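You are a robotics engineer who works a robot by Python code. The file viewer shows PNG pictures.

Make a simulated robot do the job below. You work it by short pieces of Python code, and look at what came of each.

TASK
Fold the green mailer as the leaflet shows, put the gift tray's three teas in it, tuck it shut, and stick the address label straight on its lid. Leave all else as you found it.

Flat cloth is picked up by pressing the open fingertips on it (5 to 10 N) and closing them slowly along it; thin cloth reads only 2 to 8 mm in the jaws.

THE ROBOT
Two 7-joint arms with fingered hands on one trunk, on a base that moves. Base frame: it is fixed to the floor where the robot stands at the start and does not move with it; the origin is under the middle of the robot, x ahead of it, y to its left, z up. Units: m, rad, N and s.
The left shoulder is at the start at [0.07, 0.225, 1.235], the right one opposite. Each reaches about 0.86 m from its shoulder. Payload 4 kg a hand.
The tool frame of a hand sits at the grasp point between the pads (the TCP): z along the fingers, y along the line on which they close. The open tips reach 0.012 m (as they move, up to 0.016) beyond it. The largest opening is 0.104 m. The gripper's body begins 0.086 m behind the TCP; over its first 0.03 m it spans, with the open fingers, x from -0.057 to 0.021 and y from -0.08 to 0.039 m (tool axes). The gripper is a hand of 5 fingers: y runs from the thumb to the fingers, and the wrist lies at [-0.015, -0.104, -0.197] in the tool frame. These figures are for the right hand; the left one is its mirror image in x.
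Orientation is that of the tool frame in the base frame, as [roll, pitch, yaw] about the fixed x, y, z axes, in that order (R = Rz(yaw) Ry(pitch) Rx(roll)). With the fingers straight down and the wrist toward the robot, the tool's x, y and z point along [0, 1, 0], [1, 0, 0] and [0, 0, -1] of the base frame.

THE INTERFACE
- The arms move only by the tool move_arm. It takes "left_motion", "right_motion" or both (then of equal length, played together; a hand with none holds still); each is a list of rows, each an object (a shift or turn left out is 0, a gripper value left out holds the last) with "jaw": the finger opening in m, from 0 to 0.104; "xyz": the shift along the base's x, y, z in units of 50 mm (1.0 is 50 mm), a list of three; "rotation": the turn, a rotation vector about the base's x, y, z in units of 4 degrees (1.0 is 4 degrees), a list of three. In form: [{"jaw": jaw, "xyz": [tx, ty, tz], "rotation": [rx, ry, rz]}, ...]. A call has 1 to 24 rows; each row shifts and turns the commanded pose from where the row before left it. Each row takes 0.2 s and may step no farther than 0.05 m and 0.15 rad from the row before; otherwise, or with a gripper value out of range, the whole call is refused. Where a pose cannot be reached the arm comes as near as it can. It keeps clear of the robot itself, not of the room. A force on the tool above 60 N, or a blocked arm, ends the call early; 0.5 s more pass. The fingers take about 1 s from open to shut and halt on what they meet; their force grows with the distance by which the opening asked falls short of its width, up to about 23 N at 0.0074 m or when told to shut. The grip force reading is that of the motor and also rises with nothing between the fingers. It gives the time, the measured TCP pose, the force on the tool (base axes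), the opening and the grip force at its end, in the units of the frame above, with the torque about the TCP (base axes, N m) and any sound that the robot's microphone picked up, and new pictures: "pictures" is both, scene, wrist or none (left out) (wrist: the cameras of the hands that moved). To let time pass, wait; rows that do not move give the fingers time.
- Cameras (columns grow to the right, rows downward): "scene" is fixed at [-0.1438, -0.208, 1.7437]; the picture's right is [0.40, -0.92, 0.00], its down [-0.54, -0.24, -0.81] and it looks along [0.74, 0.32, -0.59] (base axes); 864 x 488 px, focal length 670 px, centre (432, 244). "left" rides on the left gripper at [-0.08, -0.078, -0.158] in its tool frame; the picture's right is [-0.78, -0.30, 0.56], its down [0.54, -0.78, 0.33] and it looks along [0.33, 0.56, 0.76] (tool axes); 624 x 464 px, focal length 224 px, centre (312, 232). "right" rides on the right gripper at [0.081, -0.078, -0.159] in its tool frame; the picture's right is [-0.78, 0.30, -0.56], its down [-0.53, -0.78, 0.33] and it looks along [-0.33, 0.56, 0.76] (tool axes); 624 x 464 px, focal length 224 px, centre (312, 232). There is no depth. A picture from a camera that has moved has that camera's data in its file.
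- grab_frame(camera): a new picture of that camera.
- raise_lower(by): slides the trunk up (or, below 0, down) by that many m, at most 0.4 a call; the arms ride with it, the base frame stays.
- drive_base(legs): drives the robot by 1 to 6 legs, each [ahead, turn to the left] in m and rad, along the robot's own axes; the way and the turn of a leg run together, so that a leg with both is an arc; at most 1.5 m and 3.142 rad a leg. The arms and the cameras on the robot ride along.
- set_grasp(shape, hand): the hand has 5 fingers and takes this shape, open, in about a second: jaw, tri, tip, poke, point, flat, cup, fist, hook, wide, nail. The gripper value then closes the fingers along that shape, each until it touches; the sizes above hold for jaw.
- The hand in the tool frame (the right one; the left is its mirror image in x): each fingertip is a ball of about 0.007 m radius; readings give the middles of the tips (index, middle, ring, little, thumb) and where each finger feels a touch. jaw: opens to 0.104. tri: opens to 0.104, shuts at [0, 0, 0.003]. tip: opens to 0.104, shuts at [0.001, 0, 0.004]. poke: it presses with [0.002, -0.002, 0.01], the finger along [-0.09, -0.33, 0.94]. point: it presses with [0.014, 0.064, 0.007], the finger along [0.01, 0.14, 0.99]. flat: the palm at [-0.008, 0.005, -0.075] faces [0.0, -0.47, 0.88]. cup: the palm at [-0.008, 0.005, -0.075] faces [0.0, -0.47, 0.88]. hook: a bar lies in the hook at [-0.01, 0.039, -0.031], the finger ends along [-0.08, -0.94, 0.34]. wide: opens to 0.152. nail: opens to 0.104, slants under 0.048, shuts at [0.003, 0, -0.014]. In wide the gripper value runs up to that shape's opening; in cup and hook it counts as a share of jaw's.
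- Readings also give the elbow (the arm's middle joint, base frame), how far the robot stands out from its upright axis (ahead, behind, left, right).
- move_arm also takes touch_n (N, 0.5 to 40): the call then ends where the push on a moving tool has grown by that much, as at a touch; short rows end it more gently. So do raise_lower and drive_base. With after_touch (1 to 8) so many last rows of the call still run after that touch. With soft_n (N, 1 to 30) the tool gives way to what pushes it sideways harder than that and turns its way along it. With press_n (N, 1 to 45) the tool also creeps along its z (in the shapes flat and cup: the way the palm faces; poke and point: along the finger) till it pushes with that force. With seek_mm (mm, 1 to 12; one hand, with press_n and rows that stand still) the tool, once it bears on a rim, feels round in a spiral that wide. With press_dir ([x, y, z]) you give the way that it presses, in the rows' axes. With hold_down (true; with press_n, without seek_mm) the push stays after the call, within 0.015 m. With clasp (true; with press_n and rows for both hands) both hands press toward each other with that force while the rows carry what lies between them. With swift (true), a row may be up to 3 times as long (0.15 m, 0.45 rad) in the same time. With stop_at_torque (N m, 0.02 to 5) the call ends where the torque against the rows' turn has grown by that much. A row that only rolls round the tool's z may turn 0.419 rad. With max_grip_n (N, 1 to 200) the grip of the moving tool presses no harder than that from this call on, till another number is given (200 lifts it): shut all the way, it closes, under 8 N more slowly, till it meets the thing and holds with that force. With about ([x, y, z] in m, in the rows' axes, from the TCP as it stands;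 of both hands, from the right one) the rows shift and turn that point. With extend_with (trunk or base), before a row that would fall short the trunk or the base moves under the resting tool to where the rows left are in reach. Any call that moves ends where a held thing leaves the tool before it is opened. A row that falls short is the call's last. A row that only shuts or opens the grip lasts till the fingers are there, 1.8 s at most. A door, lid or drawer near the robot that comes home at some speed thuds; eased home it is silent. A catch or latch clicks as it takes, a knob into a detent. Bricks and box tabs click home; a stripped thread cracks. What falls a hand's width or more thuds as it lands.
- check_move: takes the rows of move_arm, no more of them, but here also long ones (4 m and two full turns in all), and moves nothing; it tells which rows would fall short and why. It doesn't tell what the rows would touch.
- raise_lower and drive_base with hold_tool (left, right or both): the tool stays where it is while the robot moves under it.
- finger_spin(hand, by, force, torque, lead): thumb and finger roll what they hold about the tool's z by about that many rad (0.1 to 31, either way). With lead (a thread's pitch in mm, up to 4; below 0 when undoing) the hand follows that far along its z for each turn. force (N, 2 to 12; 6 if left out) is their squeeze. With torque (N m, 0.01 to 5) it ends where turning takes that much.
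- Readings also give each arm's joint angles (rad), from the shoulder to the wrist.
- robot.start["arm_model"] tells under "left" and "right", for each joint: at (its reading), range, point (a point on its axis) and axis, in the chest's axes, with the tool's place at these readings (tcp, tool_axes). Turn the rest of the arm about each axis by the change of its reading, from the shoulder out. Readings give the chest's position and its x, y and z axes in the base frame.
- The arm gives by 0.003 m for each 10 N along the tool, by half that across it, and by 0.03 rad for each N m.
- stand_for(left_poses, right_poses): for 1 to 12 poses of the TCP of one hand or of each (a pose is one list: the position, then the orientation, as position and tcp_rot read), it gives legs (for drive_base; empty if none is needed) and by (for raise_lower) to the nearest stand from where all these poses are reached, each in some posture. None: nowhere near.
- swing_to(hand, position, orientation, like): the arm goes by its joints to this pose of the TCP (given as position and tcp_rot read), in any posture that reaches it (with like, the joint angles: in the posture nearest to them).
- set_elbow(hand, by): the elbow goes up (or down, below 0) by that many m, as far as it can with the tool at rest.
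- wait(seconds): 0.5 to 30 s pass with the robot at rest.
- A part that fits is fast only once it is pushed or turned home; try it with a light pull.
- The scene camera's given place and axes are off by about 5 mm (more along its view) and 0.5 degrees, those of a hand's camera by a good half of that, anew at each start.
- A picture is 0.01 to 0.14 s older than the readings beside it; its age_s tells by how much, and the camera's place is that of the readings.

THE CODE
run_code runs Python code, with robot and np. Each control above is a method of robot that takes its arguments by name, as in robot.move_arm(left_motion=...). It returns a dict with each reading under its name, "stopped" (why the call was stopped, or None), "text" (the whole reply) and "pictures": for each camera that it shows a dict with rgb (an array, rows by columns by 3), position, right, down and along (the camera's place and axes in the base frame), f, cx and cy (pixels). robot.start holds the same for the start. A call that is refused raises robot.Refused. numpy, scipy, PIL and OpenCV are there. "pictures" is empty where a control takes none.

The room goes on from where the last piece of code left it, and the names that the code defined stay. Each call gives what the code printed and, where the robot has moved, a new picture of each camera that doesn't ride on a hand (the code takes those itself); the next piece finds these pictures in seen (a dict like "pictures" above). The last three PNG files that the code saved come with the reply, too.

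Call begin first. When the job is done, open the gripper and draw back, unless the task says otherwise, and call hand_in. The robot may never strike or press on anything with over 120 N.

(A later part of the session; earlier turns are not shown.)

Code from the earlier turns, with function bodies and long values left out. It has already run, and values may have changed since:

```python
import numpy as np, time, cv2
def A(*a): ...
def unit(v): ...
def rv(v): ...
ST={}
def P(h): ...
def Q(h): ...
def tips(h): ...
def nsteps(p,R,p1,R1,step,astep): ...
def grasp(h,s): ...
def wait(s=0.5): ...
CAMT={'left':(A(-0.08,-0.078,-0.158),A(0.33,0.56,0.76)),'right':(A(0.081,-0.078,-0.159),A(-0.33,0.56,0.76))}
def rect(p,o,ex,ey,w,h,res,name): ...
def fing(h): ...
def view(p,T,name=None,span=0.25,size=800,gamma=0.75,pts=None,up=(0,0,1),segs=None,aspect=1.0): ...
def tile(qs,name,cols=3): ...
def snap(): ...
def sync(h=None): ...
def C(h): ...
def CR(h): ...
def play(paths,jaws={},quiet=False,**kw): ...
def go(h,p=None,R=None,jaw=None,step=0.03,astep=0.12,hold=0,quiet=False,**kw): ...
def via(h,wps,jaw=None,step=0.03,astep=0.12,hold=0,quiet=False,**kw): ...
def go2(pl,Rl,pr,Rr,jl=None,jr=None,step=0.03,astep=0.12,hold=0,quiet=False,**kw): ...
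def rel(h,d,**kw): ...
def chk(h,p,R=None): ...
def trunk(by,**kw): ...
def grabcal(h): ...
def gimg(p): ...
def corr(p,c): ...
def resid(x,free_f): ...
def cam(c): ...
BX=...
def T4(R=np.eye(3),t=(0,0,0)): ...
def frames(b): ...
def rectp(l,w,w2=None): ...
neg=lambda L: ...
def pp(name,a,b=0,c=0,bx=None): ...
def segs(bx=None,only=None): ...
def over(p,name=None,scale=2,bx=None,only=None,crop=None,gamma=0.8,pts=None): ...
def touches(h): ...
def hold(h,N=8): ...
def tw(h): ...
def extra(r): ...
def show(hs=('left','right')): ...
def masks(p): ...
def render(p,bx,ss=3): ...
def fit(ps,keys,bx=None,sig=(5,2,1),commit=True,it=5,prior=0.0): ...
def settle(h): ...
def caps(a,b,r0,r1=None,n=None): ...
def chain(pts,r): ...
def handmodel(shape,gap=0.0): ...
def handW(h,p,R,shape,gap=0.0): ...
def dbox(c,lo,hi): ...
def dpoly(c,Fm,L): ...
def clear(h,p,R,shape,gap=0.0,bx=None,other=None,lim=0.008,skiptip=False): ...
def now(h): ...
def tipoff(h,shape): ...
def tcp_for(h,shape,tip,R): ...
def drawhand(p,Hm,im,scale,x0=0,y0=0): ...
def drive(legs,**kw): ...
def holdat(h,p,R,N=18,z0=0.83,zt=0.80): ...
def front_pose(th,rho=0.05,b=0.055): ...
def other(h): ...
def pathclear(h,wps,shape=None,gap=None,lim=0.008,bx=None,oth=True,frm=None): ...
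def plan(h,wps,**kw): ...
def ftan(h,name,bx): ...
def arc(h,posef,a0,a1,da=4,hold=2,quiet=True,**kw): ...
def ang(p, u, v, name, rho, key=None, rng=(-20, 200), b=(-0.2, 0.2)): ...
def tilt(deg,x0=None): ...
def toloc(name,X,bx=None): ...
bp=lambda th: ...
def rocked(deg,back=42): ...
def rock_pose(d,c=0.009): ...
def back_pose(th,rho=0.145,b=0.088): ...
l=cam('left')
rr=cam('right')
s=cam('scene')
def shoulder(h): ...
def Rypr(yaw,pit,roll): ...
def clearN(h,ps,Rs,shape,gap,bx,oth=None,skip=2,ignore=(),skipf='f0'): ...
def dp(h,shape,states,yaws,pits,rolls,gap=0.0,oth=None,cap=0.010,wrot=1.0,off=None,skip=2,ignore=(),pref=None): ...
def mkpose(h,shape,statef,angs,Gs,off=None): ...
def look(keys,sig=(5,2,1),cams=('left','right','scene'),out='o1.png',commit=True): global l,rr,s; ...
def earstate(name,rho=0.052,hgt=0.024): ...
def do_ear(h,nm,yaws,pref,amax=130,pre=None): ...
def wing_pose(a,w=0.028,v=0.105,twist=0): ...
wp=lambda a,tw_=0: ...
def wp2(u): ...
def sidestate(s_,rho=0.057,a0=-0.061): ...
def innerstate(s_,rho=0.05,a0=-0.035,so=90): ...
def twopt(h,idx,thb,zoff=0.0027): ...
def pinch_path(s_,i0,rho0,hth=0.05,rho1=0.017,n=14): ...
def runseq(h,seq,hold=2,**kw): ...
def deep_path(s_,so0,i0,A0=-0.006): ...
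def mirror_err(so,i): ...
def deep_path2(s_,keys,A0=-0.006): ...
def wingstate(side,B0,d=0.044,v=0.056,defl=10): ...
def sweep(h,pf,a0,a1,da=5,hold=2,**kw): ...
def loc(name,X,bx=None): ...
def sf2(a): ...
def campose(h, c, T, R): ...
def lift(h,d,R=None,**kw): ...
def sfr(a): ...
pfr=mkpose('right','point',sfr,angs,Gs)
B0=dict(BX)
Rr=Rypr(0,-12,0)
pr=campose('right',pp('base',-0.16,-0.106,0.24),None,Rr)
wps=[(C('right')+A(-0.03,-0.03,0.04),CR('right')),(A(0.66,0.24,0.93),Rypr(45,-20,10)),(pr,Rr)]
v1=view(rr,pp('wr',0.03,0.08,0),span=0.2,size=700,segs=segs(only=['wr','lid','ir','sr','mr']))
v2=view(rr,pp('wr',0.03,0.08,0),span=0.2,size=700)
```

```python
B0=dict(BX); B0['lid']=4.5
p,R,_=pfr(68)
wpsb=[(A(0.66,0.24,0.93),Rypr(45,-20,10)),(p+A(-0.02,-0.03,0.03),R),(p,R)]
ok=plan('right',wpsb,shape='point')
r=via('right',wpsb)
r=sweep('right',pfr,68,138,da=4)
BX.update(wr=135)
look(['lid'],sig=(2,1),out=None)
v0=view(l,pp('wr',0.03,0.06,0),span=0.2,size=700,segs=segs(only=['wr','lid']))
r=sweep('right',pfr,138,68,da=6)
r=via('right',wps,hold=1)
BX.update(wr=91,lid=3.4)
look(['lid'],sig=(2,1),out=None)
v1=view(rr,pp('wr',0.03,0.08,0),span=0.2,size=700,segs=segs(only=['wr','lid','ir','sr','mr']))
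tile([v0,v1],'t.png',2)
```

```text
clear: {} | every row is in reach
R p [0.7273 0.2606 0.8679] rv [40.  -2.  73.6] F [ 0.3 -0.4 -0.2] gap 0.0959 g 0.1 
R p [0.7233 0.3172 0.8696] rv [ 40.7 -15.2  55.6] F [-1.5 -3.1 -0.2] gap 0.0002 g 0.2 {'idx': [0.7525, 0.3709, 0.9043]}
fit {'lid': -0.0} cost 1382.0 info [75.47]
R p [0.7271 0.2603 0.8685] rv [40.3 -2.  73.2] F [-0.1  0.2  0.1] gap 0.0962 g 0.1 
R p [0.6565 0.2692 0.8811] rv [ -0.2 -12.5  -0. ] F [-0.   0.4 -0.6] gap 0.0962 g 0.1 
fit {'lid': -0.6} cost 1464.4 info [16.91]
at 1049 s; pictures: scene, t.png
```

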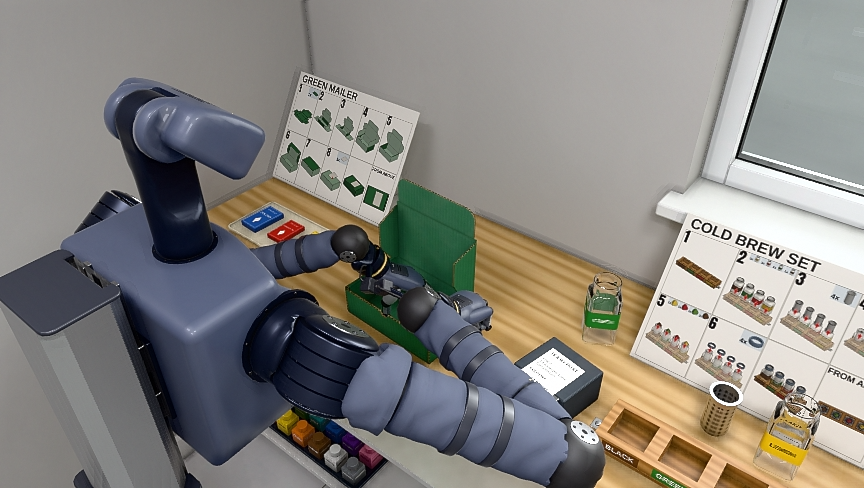

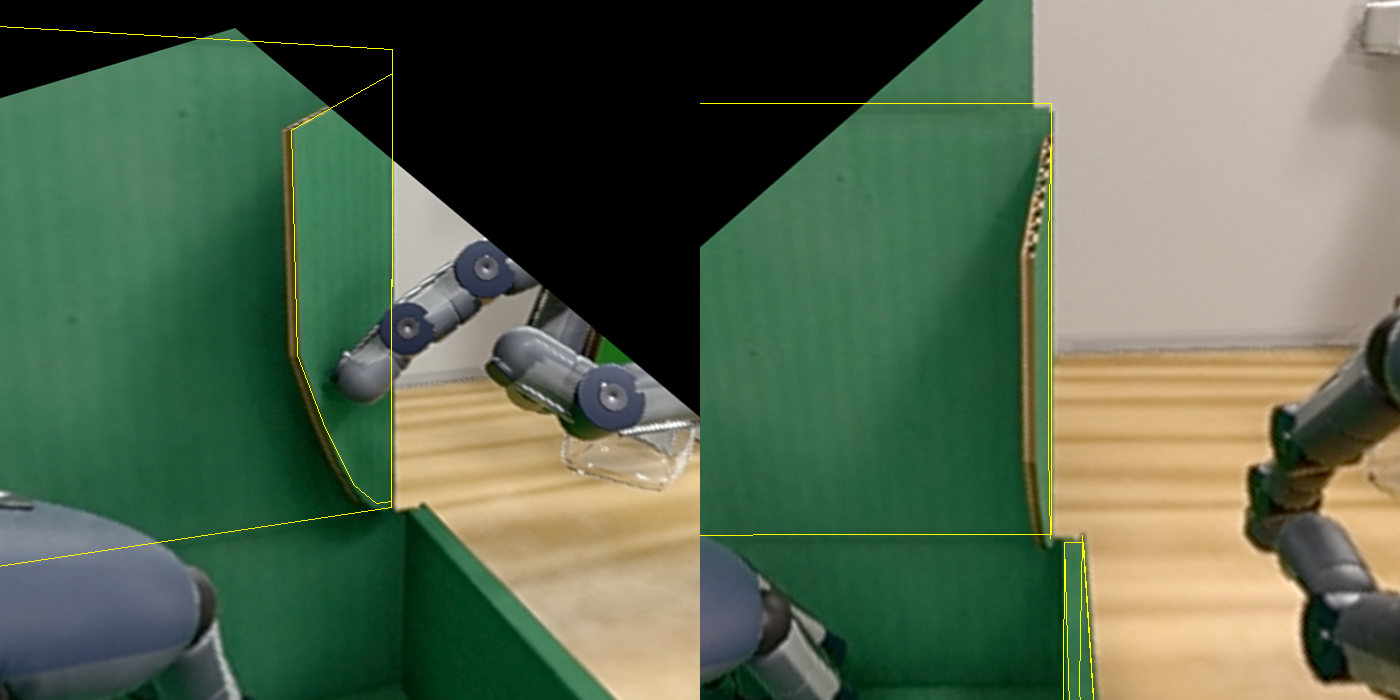

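```python
BX.update(wr=96,lid=0,tuck=0)
B0=dict(BX); oth=now('left')
def forkpose(phi,rA=0.048,rB=0.017,bA=-0.068,bB=-0.088,tw_=0,extra_=0,lid=None,c=0.0088):
    bx=dict(B0); bx['tuck']=phi
    if lid is not None: bx['lid']=lid
    Aa=pp('tuck',rA,bA,-c+extra_,bx); Bb=pp('tuck',rB,bB,c-extra_,bx)
    y=unit(Aa-Bb); D=np.linalg.norm(Aa-Bb); zb=frames(bx)['base'][:3,1]
    z=unit(zb-(zb@y)*y); z=rv(y*np.radians(tw_))@z; x=np.cross(y,z); R=np.c_[x,y,z]
    return bx,(Aa+Bb)/2-0.003*z-0.001*x,R,D-0.014
for tw_ in (-20,0,20):
    seq=[forkpose(a,rB=np.interp(a,[0,40,75],[0.015,0.017,0.024]),tw_=tw_) for a in (0,25,50,75)]
    for bx,p,R,g in seq:
        print(tw_,bx['tuck'],np.round(p,3),round(g,3),'z',np.round(R[:,2],2),'wr',np.round(p+R@A(-0.015,-0.104,-0.197),3),clear('right',p,R,'tip',g,bx=bx,other=oth,lim=0.006))
    p,R=seq[0][1:3]
    print(chk('right',[(A(0.66,0.22,0.98),Rypr(45,-30,0)),(p-0.05*R[:,2],R)]+[(q[1],q[2]) for q in seq]))
```

```text
-20 0 [0.791 0.361 1.028] 0.028 z [ 0.12  0.82 -0.55] wr [0.731 0.147 1.053] {'f1/tuck': -1}
-20 25 [0.777 0.362 1.026] 0.027 z [ 0.34  0.8  -0.49] wr [0.711 0.149 1.032] {'f1/tuck': -1}
-20 50 [0.764 0.363 1.019] 0.025 z [ 0.51  0.78 -0.36] wr [0.698 0.15  1.01 ] {'f0/tuck': -1}
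-20 75 [0.754 0.363 1.007] 0.022 z [ 0.63  0.74 -0.22] wr [0.687 0.151 0.991] {'th/tuck': -1, 'th/wr': 3}
every row is in reach
0 0 [0.792 0.361 1.027] 0.028 z [-0.18  0.89 -0.41] wr [0.792 0.138 1.021] {'th/tuck': -2}
0 25 [0.778 0.362 1.026] 0.027 z [ 0.    0.88 -0.48] wr [0.78  0.139 1.028] {'th/tuck': -2}
0 50 [0.765 0.363 1.019] 0.025 z [ 0.2   0.85 -0.49] wr [0.763 0.14  1.033] {'th/tuck': -2}
0 75 [0.755 0.364 1.007] 0.022 z [ 0.38  0.81 -0.45] wr [0.74  0.143 1.035] {'th/tuck': -3, 'th/wr': 5}
every row is in reach
20 0 [0.793 0.362 1.026] 0.028 z [-0.47  0.86 -0.21] wr [0.847 0.15  0.98 ] {'th/lid': 3, 'th/tuck': -6}
20 25 [0.779 0.362 1.025] 0.027 z [-0.34  0.84 -0.42] wr [0.847 0.15  1.013] {'th/lid': 4, 'th/tuck': -6}
20 50 [0.766 0.363 1.019] 0.025 z [-0.14  0.82 -0.56] wr [0.831 0.151 1.044] {'th/tuck': -6}
20 75 [0.756 0.364 1.008] 0.022 z [ 0.09  0.78 -0.62] wr [0.8   0.154 1.068] {'th/tuck': -6}
every row is in reach
at 1049 s; pictures: scene
```

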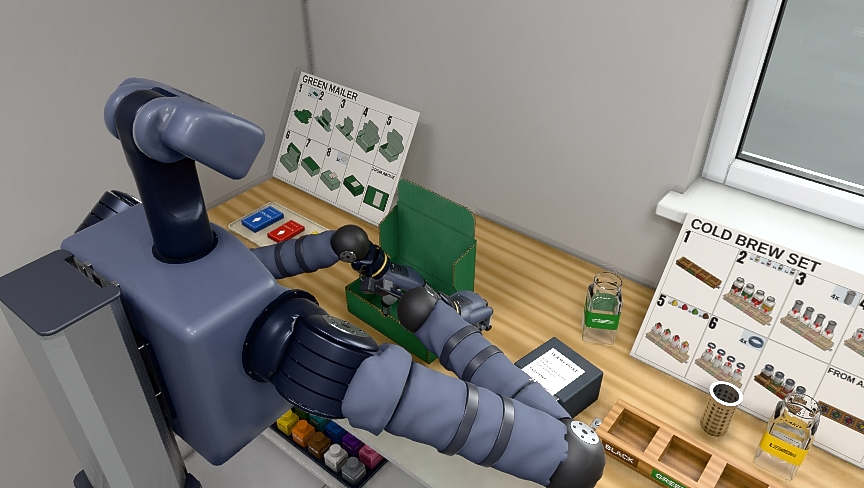

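```python
def forkpose(phi,rA=0.048,rB=None,bA=-0.070,bB=-0.087,tw_=-8,eA=0,eB=0,lid=None,c=0.0088,db=0):
    bx=dict(B0); bx['tuck']=phi
    if rB is None: rB=np.interp(phi,[0,40,75],[0.015,0.017,0.024])
    if lid is not None: bx['lid']=lid
    Aa=pp('tuck',rA,bA+db,-c+eA,bx); Bb=pp('tuck',rB,bB+db,c-eB,bx)
    y=unit(Aa-Bb); D=np.linalg.norm(Aa-Bb); zb=frames(bx)['base'][:3,1]
    z=unit(zb-(zb@y)*y); z=rv(y*np.radians(tw_))@z
    y=rv(z*np.arcsin(0.006/D))@y; x=np.cross(y,z); R=np.c_[x,y,z]
    return bx,(Aa+Bb)/2-0.003*z-0.003*x,R,np.sqrt(D*D-0.006**2)-0.0145
for a in (0,25,50,75):
    bx,p,R,g=forkpose(a)
    idx=p+R@A(0.006,g/2+0.007,0.0035); th=p+R@A(0,-g/2-0.0075,0.003)
    print(a,np.round(p,3),round(g,3),loc('tuck',idx,bx),loc('tuck',th,bx),clear('right',p,R,'jaw',g,bx=bx,other=oth,lim=0.008))
f0=forkpose(0,eA=-0.007,eB=-0.007,db=-0.055); f1=forkpose(0,eA=-0.007,eB=-0.007)
r=go('right',A(0.64,0.22,0.95),Rypr(20,-20,0))
r=grasp('right','jaw'); sync('right')
wps=[(A(0.68,0.23,1.0),Rypr(60,-30,10)),(f0[1]+A(0,-0.02,0),f0[2]),(f0[1],f0[2])]
ok=plan('right',wps,gap=0.05)
if ok[1] and not ok[0]:
    r=via('right',wps,jaw=f0[3],hold=1)
    look(['lid','tuck'],sig=(3,1))
    print(loc('tuck',tips('right')[0]),loc('tuck',tips('right')[4]),ST['right']['el'])
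```

```text
0 [0.793 0.36  1.026] 0.026 [ 0.0476 -0.0696 -0.0086] [ 0.0148 -0.0871  0.0089] {'th/tuck': 0}
25 [0.779 0.361 1.025] 0.025 [ 0.0476 -0.0697 -0.0086] [ 0.0161 -0.0871  0.0089] {'th/tuck': 0}
50 [0.766 0.362 1.019] 0.023 [ 0.0476 -0.0697 -0.0086] [ 0.0188 -0.0871  0.0089] {'th/tuck': 0}
75 [0.756 0.362 1.008] 0.019 [ 0.0476 -0.0697 -0.0085] [ 0.0239 -0.0871  0.009 ] {'th/tuck': 0, 'th/wr': 2}
  !! off by [ 0.0104  0.0288 -0.0416] 12.738375785739963
R p [0.6504 0.2488 0.9084] rv [  1.3 -15.4   8. ] F [ 0.   0.3 -0.7] gap 0.0962 g 0.1 
     right hand out of reach, approached as far as the arm can: row 2 (row 2: joint 4 at its end (1 is at the shoulder); short by 0.009 m and 0.035 rad)
clear: {} | every row is in reach
R p [0.7912 0.3062 1.0253] rv [ 68.8 -19.4  37.3] F [-0.4  0.7  0.4] gap 0.0332 g 0.1 
fit {'lid': 2.5, 'tuck': 2.6} cost 1170.0 info [58.1   2.84]
[ 0.0454 -0.1237 -0.0273] [ 0.0161 -0.1411  0.006 ] [ 0.4492 -0.0206  0.9882]
at 1055 s; pictures: scene, o1.png
```

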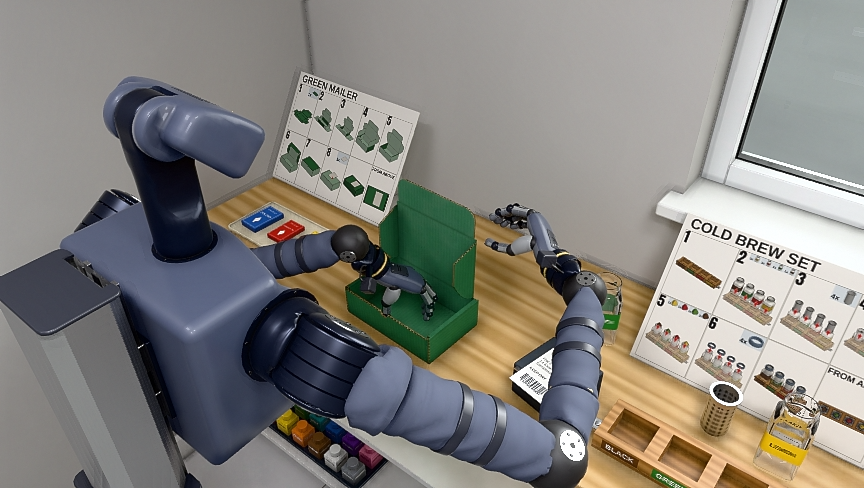

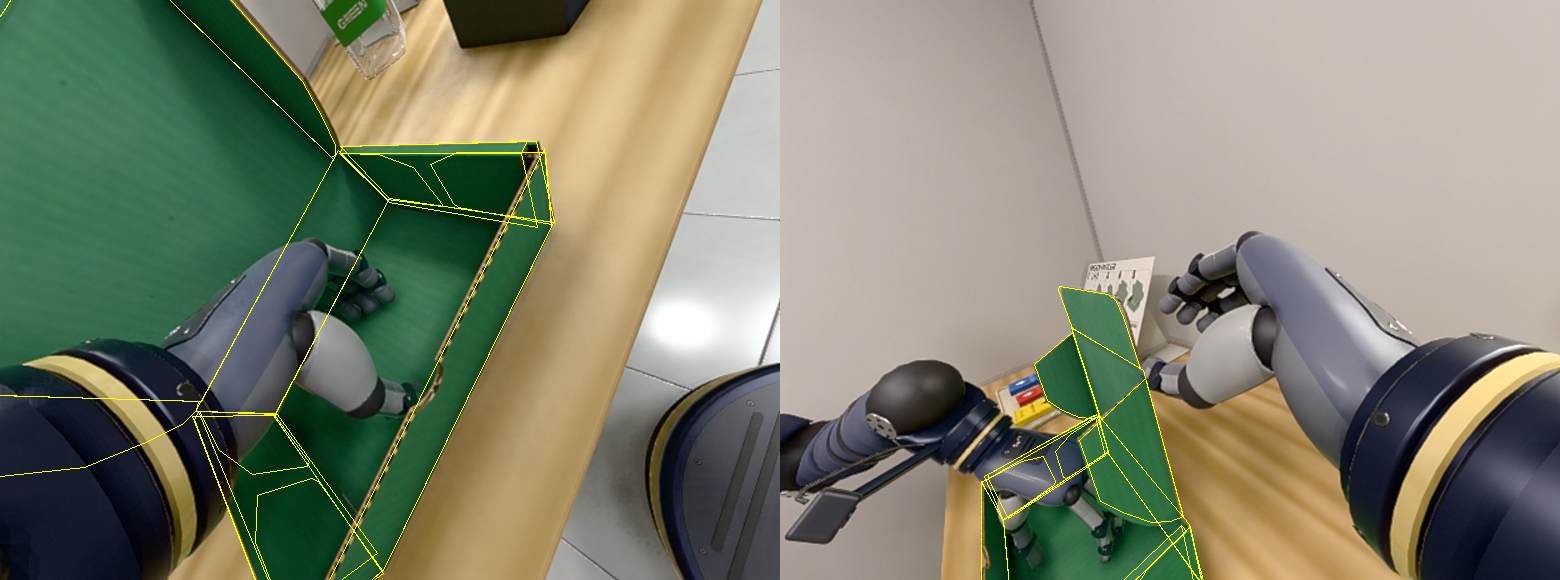

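```python
B0=dict(BX); B0['lid']=2.6
f0=forkpose(1.5,eA=-0.008,eB=-0.008,db=-0.045); f1=forkpose(1.5,eA=-0.008,eB=-0.008)
r=go('right',f0[1],f0[2],jaw=f1[3],step=0.01)
r=go('right',f1[1],f1[2],step=0.008,hold=1)
look(['lid','tuck'],sig=(3,1))
print(loc('tuck',tips('right')[0]),loc('tuck',tips('right')[4]))
```

```text
R p [0.7819 0.3155 1.0261] rv [ 68.4 -21.3  38.5] F [ 1.  -0.3 -0.3] gap 0.0344 g 0.1 
R p [0.7849 0.361  1.0258] rv [ 68.3 -21.3  38.5] F [ 0.1 -0.2 -0.4] gap 0.0344 g 0.0 
fit {'lid': 2.1, 'tuck': 3.7} cost 1055.8 info [64.43  3.83]
[ 0.0478 -0.0681 -0.0174] [ 0.016  -0.0868  0.0165]
at 1057 s; pictures: scene, o1.png
```

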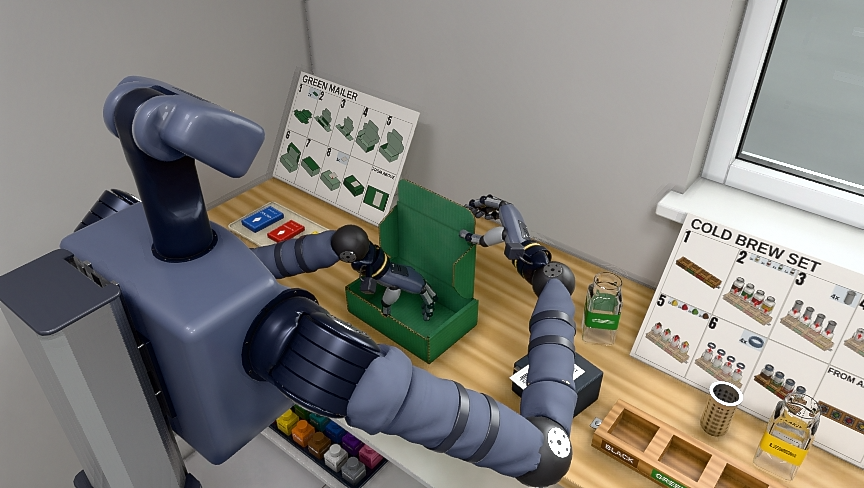

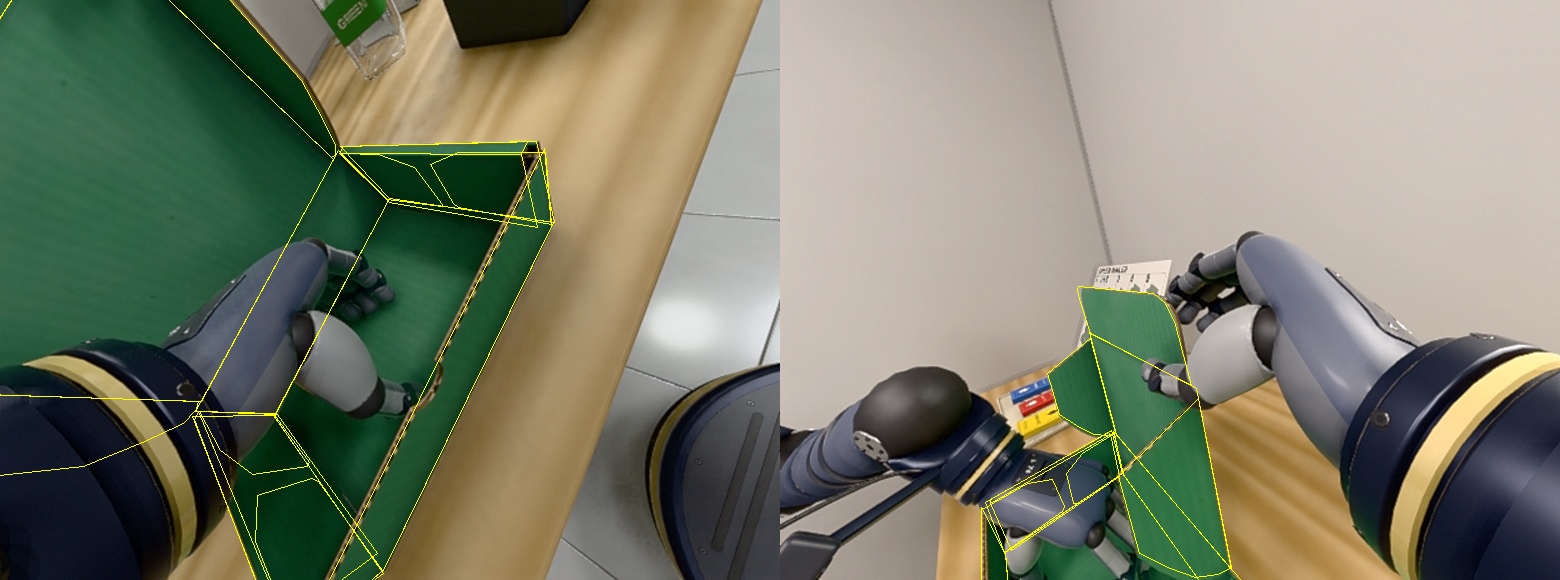

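```python
B0=dict(BX); B0['lid']=2.3
def fk(a,e=0.002,lid=None): return forkpose(a,rA=0.050,rB=0.020,eA=e,eB=e,lid=lid)
g=fk(3)[3]; print(g)
f=fk(3,0.0)
r=go('right',f[1],f[2],jaw=g,step=0.005,hold=1)
pfk=lambda a:(fk(a)[1],fk(a)[2],fk(a)[0])
r=sweep('right',pfk,3,40,da=4)
BX.update(tuck=33)
look(['lid','tuck'],sig=(5,2,1))
print(loc('tuck',tips('right')[0]),loc('tuck',tips('right')[4]))
```

```text
0.022078135545705334
R p [0.7836 0.3607 1.0303] rv [ 58.5 -29.1  50. ] F [-0.4 -0.3 -0.3] gap 0.022 g 4.4 {'idx': [0.7823, 0.3717, 1.0426], 'thumb': [0.7776, 0.3554, 1.0174]}
R p [0.7622 0.3605 1.0271] rv [ 35.2 -62.9  71.8] F [-2.8 -2.3  4.3] gap 0.0201 g 0.6 {'idx': [0.7521, 0.3737, 1.0401], 'thumb': [0.763, 0.3565, 1.0112]}
fit {'lid': 7.0, 'tuck': 22.4} cost 1142.0 info [66.51  3.28]
[ 0.0486 -0.0697 -0.0082] [ 0.019  -0.0867  0.006 ]
at 1061 s; pictures: scene, o1.png
```

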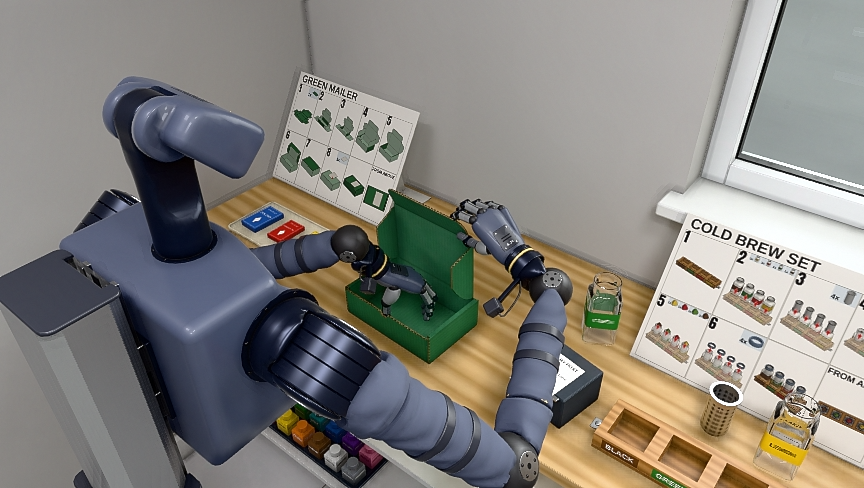

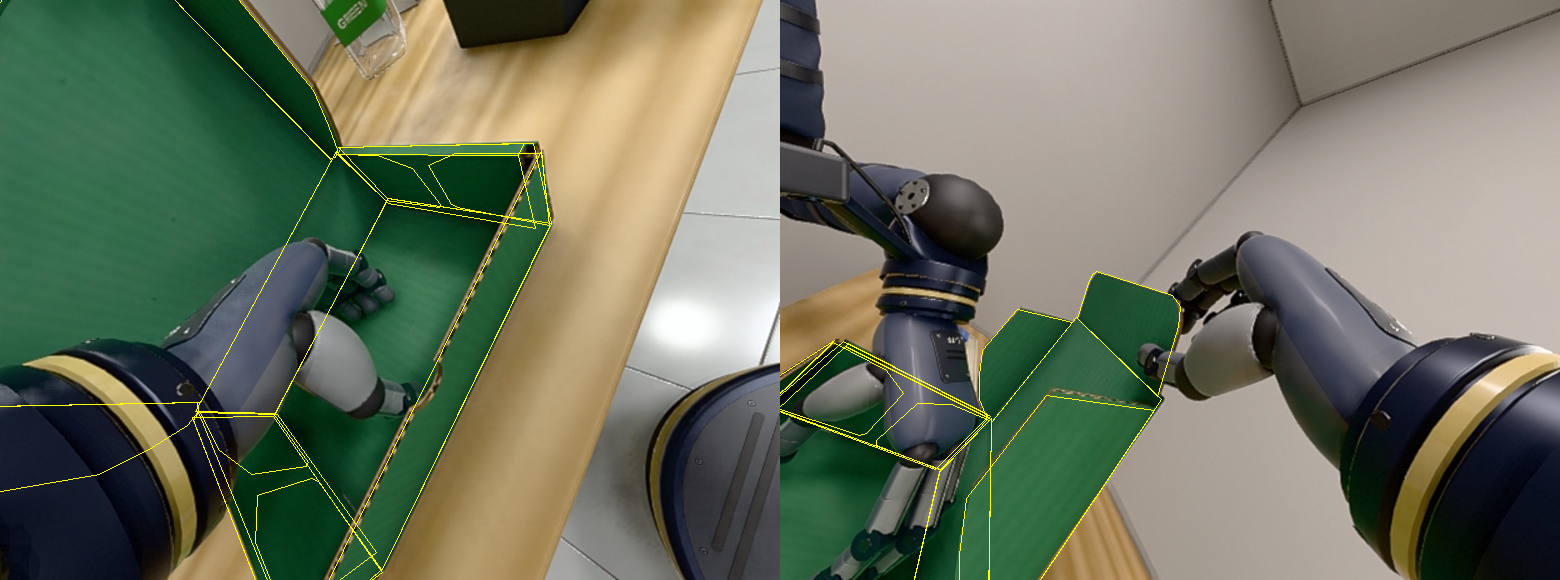

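```python
B0=dict(BX); B0['lid']=5
def pfk(a,lag=13):
    bx,p,R,g=fk(a); ax=frames(bx)['base'][:3,1]
    return p+A(0,0,0.0015),rv(-ax*np.radians(lag))@R,bx
for a in (24,45,60,72):
    p,R,bx=pfk(a); print(a,np.round(p,4),clear('right',p,R,'jaw',0.022,bx=bx,other=oth,lim=0.02),np.round(p+R@CAMT['right'][0],3))
print(C('right'),chk('right',[pfk(a)[:2] for a in (24,45,60,72)]))
r=go('right',*pfk(25)[:2],step=0.004)
r=sweep('right',pfk,25,52,da=4)
BX.update(tuck=50)
look(['lid','tuck'],sig=(5,2,1))
print(loc('tuck',tips('right')[0]),loc('tuck',tips('right')[4]),ST['right']['el'])
```

```text
24 [0.763  0.3618 1.0287] {'th/lid': 12, 'th/tuck': -6, 'th/wr': 17} [0.642 0.211 1.007]
45 [0.7523 0.3625 1.0217] {'th/lid': 11, 'th/tuck': -6, 'th/wr': 12} [0.646 0.211 0.962]
60 [0.7466 0.3628 1.0146] {'th/lid': 11, 'th/tuck': -7, 'th/wr': 7} [0.659 0.21  0.931]
72 [0.7434 0.363  1.008 ] {'cam/disp': 20, 'th/lid': 11, 'th/tuck': -7, 'th/wr': 3} [0.675 0.209 0.91 ]
[0.7628 0.3618 1.0234] every row is in reach
R p [0.7619 0.3617 1.0285] rv [ 34.6 -63.4  71.7] F [-1.9 -2.1  0.3] gap 0.0204 g 0.7 {'idx': [0.7523, 0.3736, 1.0404], 'thumb': [0.7626, 0.3571, 1.0105]}
R p [0.7495 0.3622 1.0199] rv [ 16.6 -84.4  83.2] F [-2.2 -1.6  1.2] gap 0.0201 g 0.9 {'idx': [0.7357, 0.3754, 1.0259], 'thumb': [0.757, 0.3582, 1.0049]}
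fit {'lid': 6.1, 'tuck': 51.6} cost 1198.9 info [74.43  1.66]
[ 0.0487 -0.0693 -0.0077] [ 0.0185 -0.0861  0.0057] [0.4311 0.0705 0.8973]
at 1064 s; pictures: scene, o1.png
```

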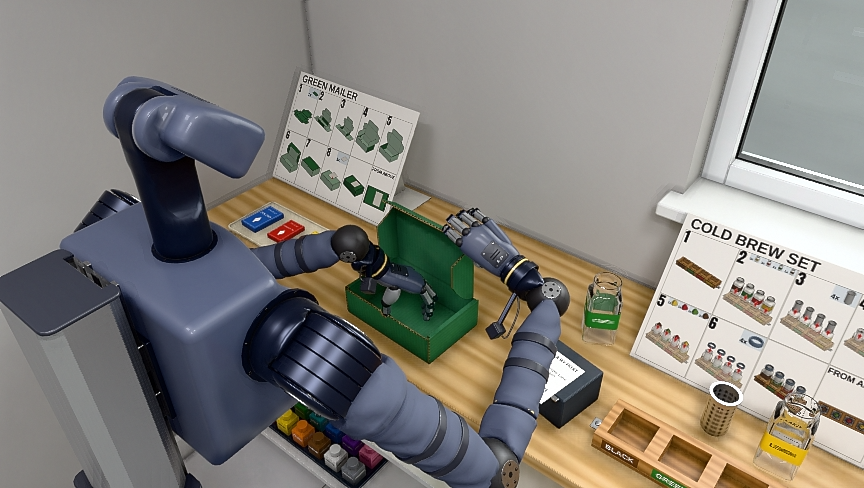

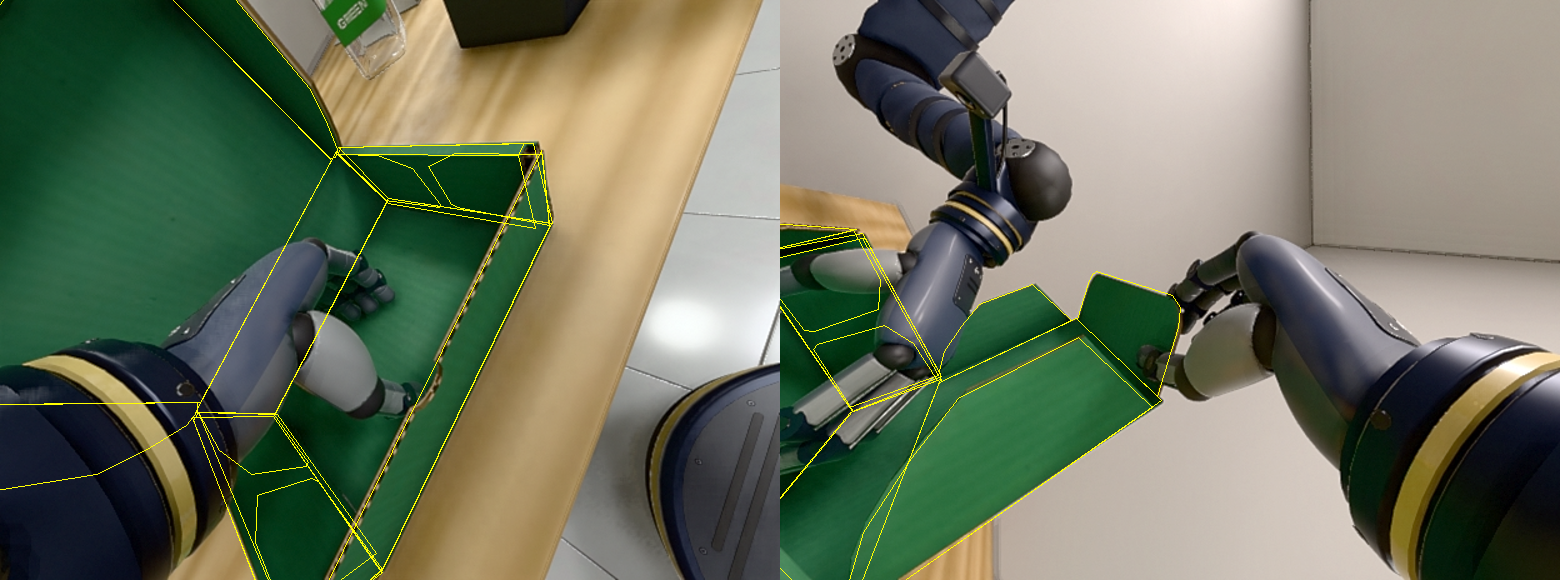

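```python
r=sweep('right',pfk,52,73,da=3)
BX.update(tuck=72)
look(['lid','tuck'],sig=(5,2,1))
print(loc('tuck',tips('right')[0]),loc('tuck',tips('right')[4]),ST['right']['el'])
```

```text
R p [0.7434 0.3626 1.0068] rv [  0.4 -99.7  90.3] F [-2.3 -1.9  0.7] gap 0.02 g 0.3 {'idx': [0.7276, 0.3752, 1.0069], 'thumb': [0.7569, 0.3567, 0.9966]}
fit {'lid': 5.1, 'tuck': 71.6} cost 1187.5 info [52.24  0.66]
[ 0.0491 -0.0692 -0.003 ] [ 0.0177 -0.0871  0.008 ] [0.4315 0.0815 0.8858]
at 1066 s; pictures: scene, o1.png
```

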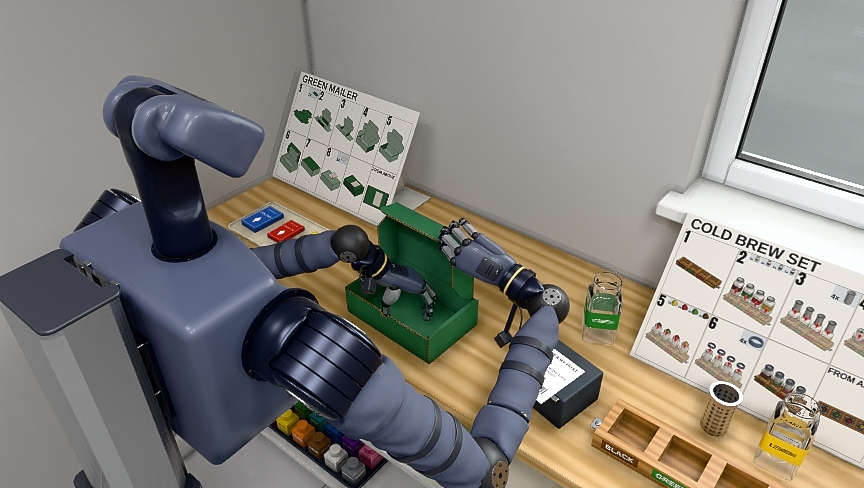

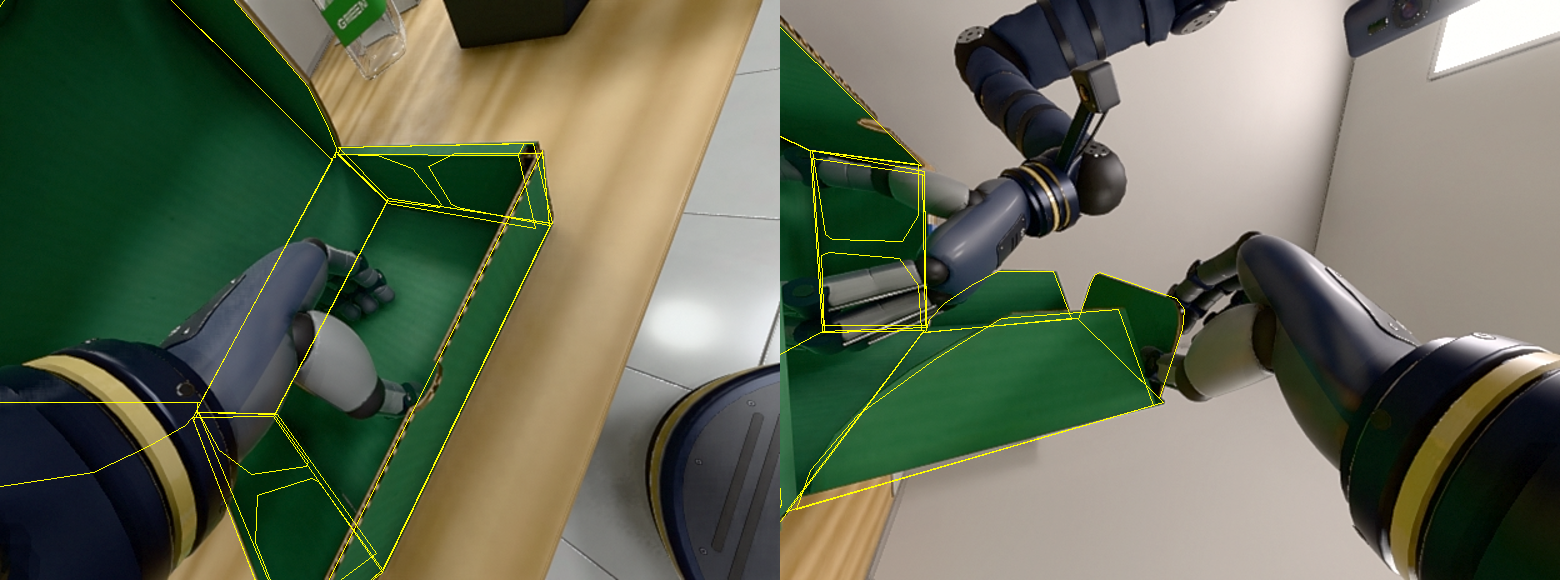

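```python
B0=dict(BX); B0['lid']=4
path=[]
for t in np.linspace(0,1,8)[1:]:
    p,R,_=pfk(73-21*t,13*(1-t)-2*t); path.append((p,R))
r=play({'right':path+[path[-1]]})
f1=forkpose(52,rA=0.05,rB=0.021,eA=-0.007,eB=-0.005); f0=forkpose(52,rA=0.05,rB=0.021,eA=-0.007,eB=-0.005,db=-0.06)
r=go('right',f1[1],f1[2],jaw=f1[3],hold=2)
r=go('right',f0[1],f0[2],step=0.01,hold=1)
BX.update(tuck=52,lid=4)
look(['lid','tuck'],sig=(5,2,1))
```

```text
R p [0.7531 0.3639 1.0191] rv [ 27.5 -71.9  77. ] F [-0.3  0.  -0.2] gap 0.021 g 0.6 {'idx': [0.7419, 0.3761, 1.0257], 'thumb': [0.7613, 0.3578, 1.0051]}
R p [0.7544 0.3625 1.0173] rv [ 42.8 -60.8  68.7] F [-0.5  0.3  0.6] gap 0.0296 g 0.0 
R p [0.7493 0.3026 1.0174] rv [ 42.7 -61.   68.7] F [ 0.1 -0.8  0. ] gap 0.0296 g 0.1 
fit {'lid': 5.0, 'tuck': 47.3} cost 1275.9 info [45.75  1.92]
at 1071 s; pictures: scene, o1.png
```

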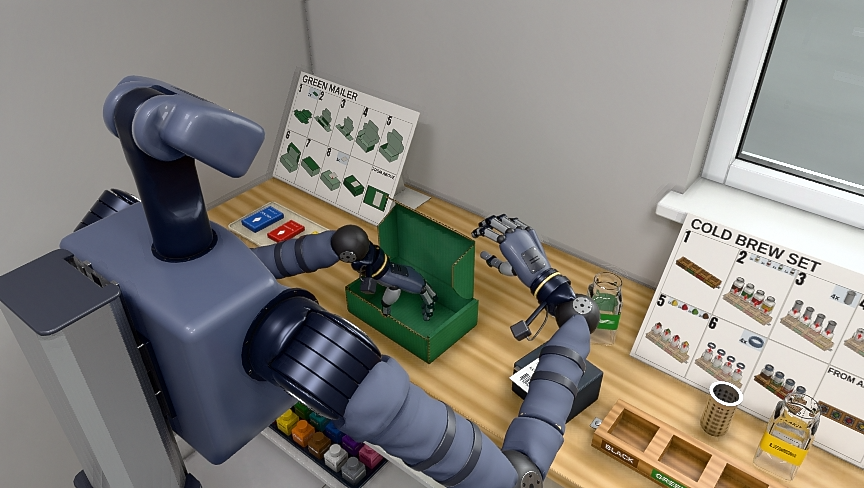

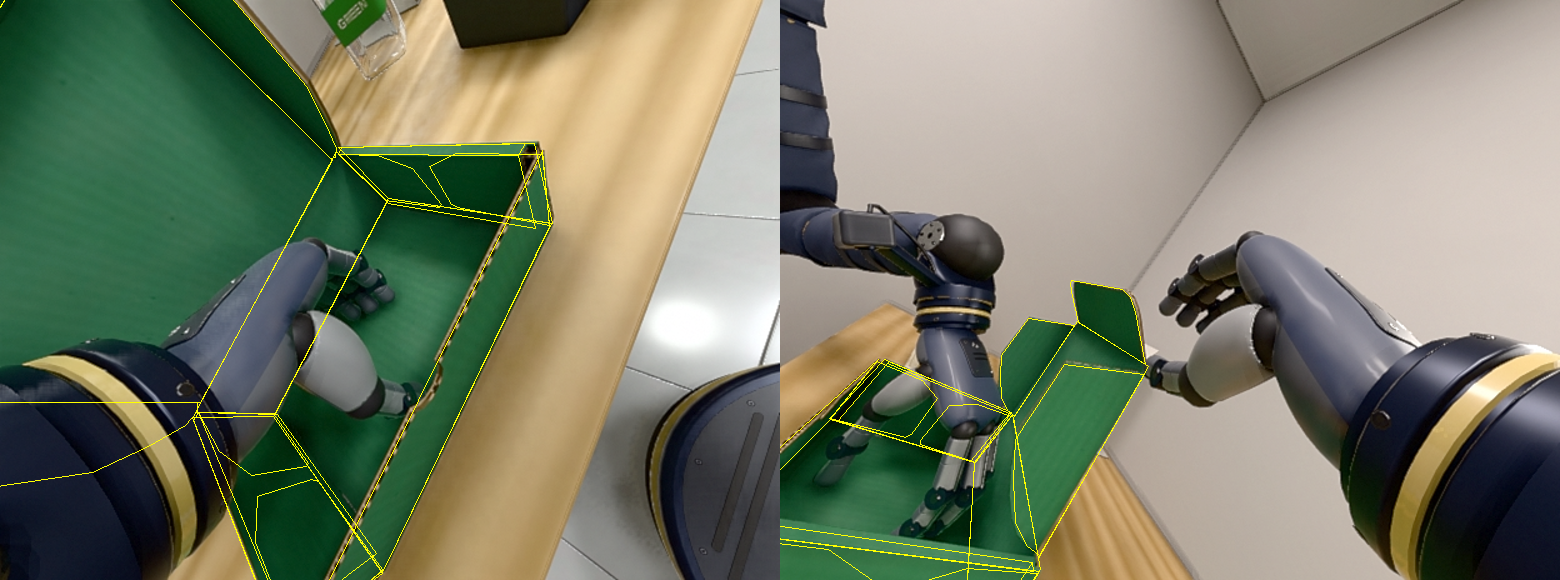

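```python
B0=dict(BX)
def sft(a):
    bx=dict(B0); bx['tuck']=a
    bx['lid']=B0['lid']+np.interp(a,[47,55,70,85,100],[0,5,8,7,5])
    return (dict(B0) if a<47 else bx),pp('tuck',0.050,-0.065,-0.009,bx)
angs=[30,47,60,75,88,100]
Gs=dp('right','point',[sft(a) for a in angs],range(40,121,10),range(-60,11,10),range(-30,41,10),oth=oth,pref=(80,-30,10),skip=3)
pft=mkpose('right','point',sft,angs,Gs)
for a in angs:
    p,R,bx=pft(a); print(a,np.round(p,3),clear('right',p,R,'point',bx=bx,other=oth,skiptip=True,lim=0.02), np.round(p+R@A(-0.015,-0.104,-0.197),3), clear('left',P('left'),Q('left'),'jaw',0.062,bx=bx,lim=0.02).get('cuff/tuck'))
p,R,_=pft(30)
wps=[(C('right')+A(0,-0.04,0.02),CR('right')),(p+A(0,-0.06,0.03),R),(p,R)]
ok=plan('right',wps,shape='point')
```

```text
dp [((70, -10, 10), 24), ((70, -10, 10), 9), ((70, -10, 10), 11), ((70, -10, 10), 12), ((70, -10, 10), 12), ((70, -10, 10), 11)]
30 [0.75  0.317 1.029] {} [0.749 0.173 1.199] None
47 [0.737 0.318 1.021] {'f0/tuck': 9} [0.736 0.174 1.191] None
60 [0.711 0.32  1.006] {'f0/tuck': 11} [0.71  0.175 1.177] None
75 [0.701 0.32  0.992] {'f0/tuck': 12} [0.7   0.176 1.163] None
88 [0.702 0.32  0.982] {'f0/tuck': 12} [0.702 0.176 1.153] None
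100 [0.706 0.32  0.974] {'f2/lid': 15, 'f1/tuck': 11, 'f2/wr': 18} [0.706 0.176 1.144] None
clear: {} | every row is in reach
at 1071 s; pictures: scene
```

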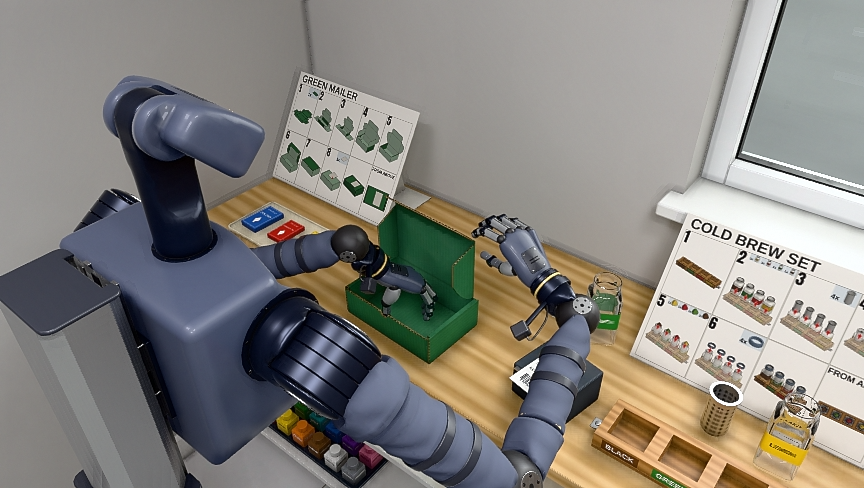

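```python
r=go('right',*wps[0])
r=grasp('right','point'); sync('right')
r=via('right',wps[1:])
r=sweep('right',pft,30,60,da=4)
r=sweep('right',pft,60,80,da=4)
BX.update(tuck=76,lid=14)
look(['lid','tuck'],sig=(5,2,1))
print(loc('tuck',tips('right')[0]),loc('tuck',tw('right')['idx']),ST['right']['el'])
```

```text
R p [0.7495 0.2617 1.038 ] rv [ 42.6 -60.9  68.8] F [ 0.1  0.4 -1. ] gap 0.0296 g 0.0 
R p [0.7503 0.3188 1.0299] rv [14.7 -2.9 70.3] F [-0.2  0.   0.1] gap 0.0 g 0.1 
R p [0.7103 0.3211 1.0084] rv [14.7 -3.  70.2] F [ 0.5 -0.5  2.2] gap 0.0 g 0.0 {'idx': [0.7154, 0.3842, 1.018]}
R p [0.7018 0.3214 0.9906] rv [14.9 -3.  70.4] F [-0.2  0.5  4.4] gap 0.0 g 0.1 {'idx': [0.7091, 0.3841, 0.9995]}
fit {'lid': 13.9, 'tuck': 71.7} cost 1162.8 info [26.45  0.65]
[ 0.0475 -0.0623 -0.0077] [ 0.0468 -0.0627 -0.0024] [ 0.4914 -0.0267  1.0581]
at 1080 s; pictures: scene, o1.png
```

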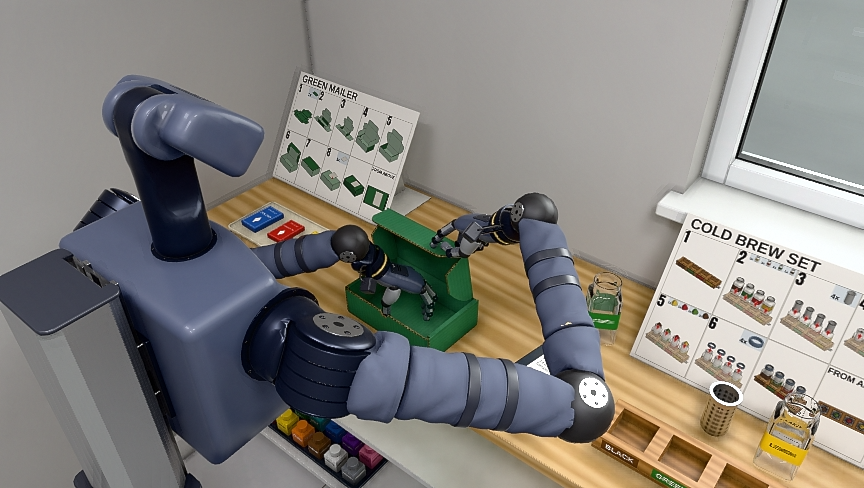

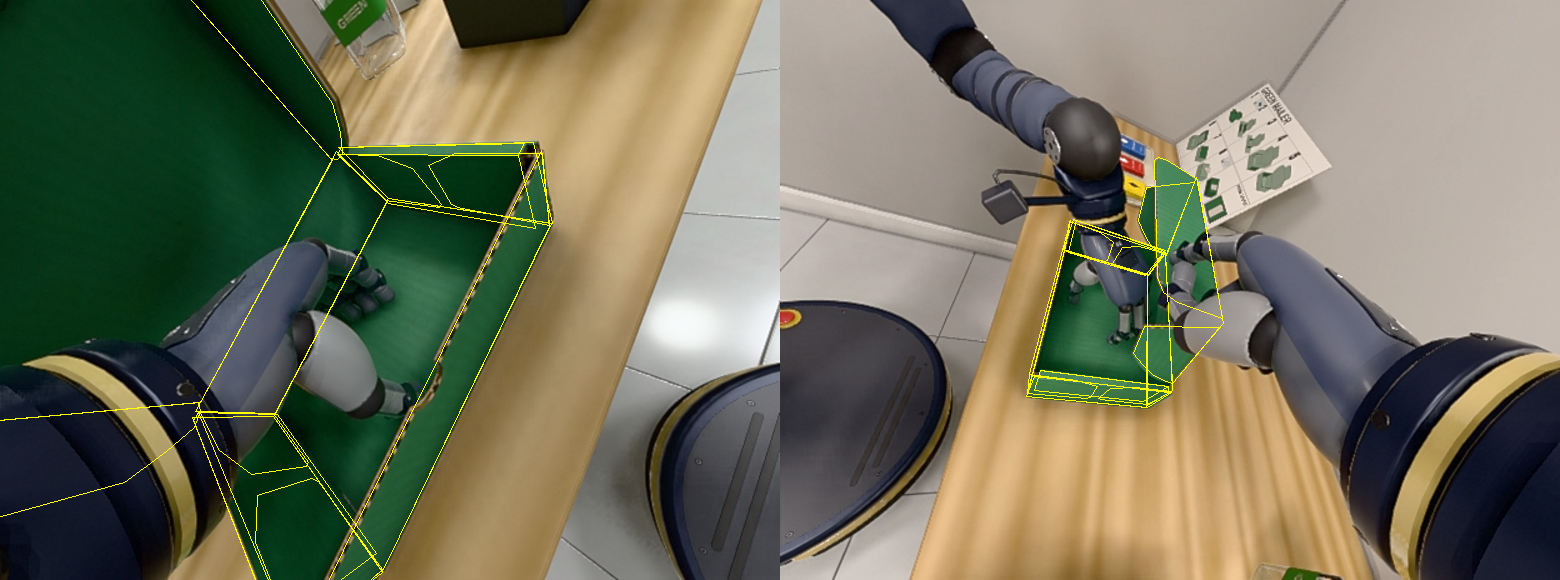

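```python
r=sweep('right',pft,80,101,da=3)
BX.update(tuck=94,lid=11)
look(['lid','tuck'],sig=(5,2,1),out=None)
print(loc('tuck',tips('right')[0]),loc('tuck',tw('right')['idx']))
v1=over(rr,scale=2.5,crop=(200,80,480,360)); v2=over(s,scale=3,crop=(320,170,560,400))
r=sweep('right',pft,101,50,da=5)
r=go('right',C('right')+A(-0.01,-0.06,0.03),CR('right'),hold=1)
BX.update(tuck=66,lid=6)
look(['x','y','yaw','lid','tuck'],sig=(5,2,1))
tile([v1,v2],'t.png',2)
```

```text
R p [0.7046 0.322  0.9755] rv [14.9 -3.3 70.5] F [-0.3  0.4  3.6] gap 0.0 g 0.1 {'idx': [0.7152, 0.3857, 0.9836]}
fit {'lid': 12.4, 'tuck': 93.3} cost 1554.4 info [42.76  0.41]
[ 0.0453 -0.0626 -0.0085] [ 0.0446 -0.0607 -0.0017]
R p [0.7283 0.3203 1.0191] rv [14.5 -2.6 70.3] F [0.5 0.1 0.1] gap 0.0 g 0.0 
R p [0.7197 0.2597 1.0477] rv [14.5 -2.6 70.3] F [-0.5  0.8  0.1] gap 0.0 g 0.1 
fit {'x': 0.7115, 'y': 0.4459, 'yaw': -3.4, 'lid': 6.2, 'tuck': 57.8} cost 1105.4 info [29.73 23.18 13.15 34.94  0.76]
at 1086 s; pictures: scene, o1.png, t.png
```

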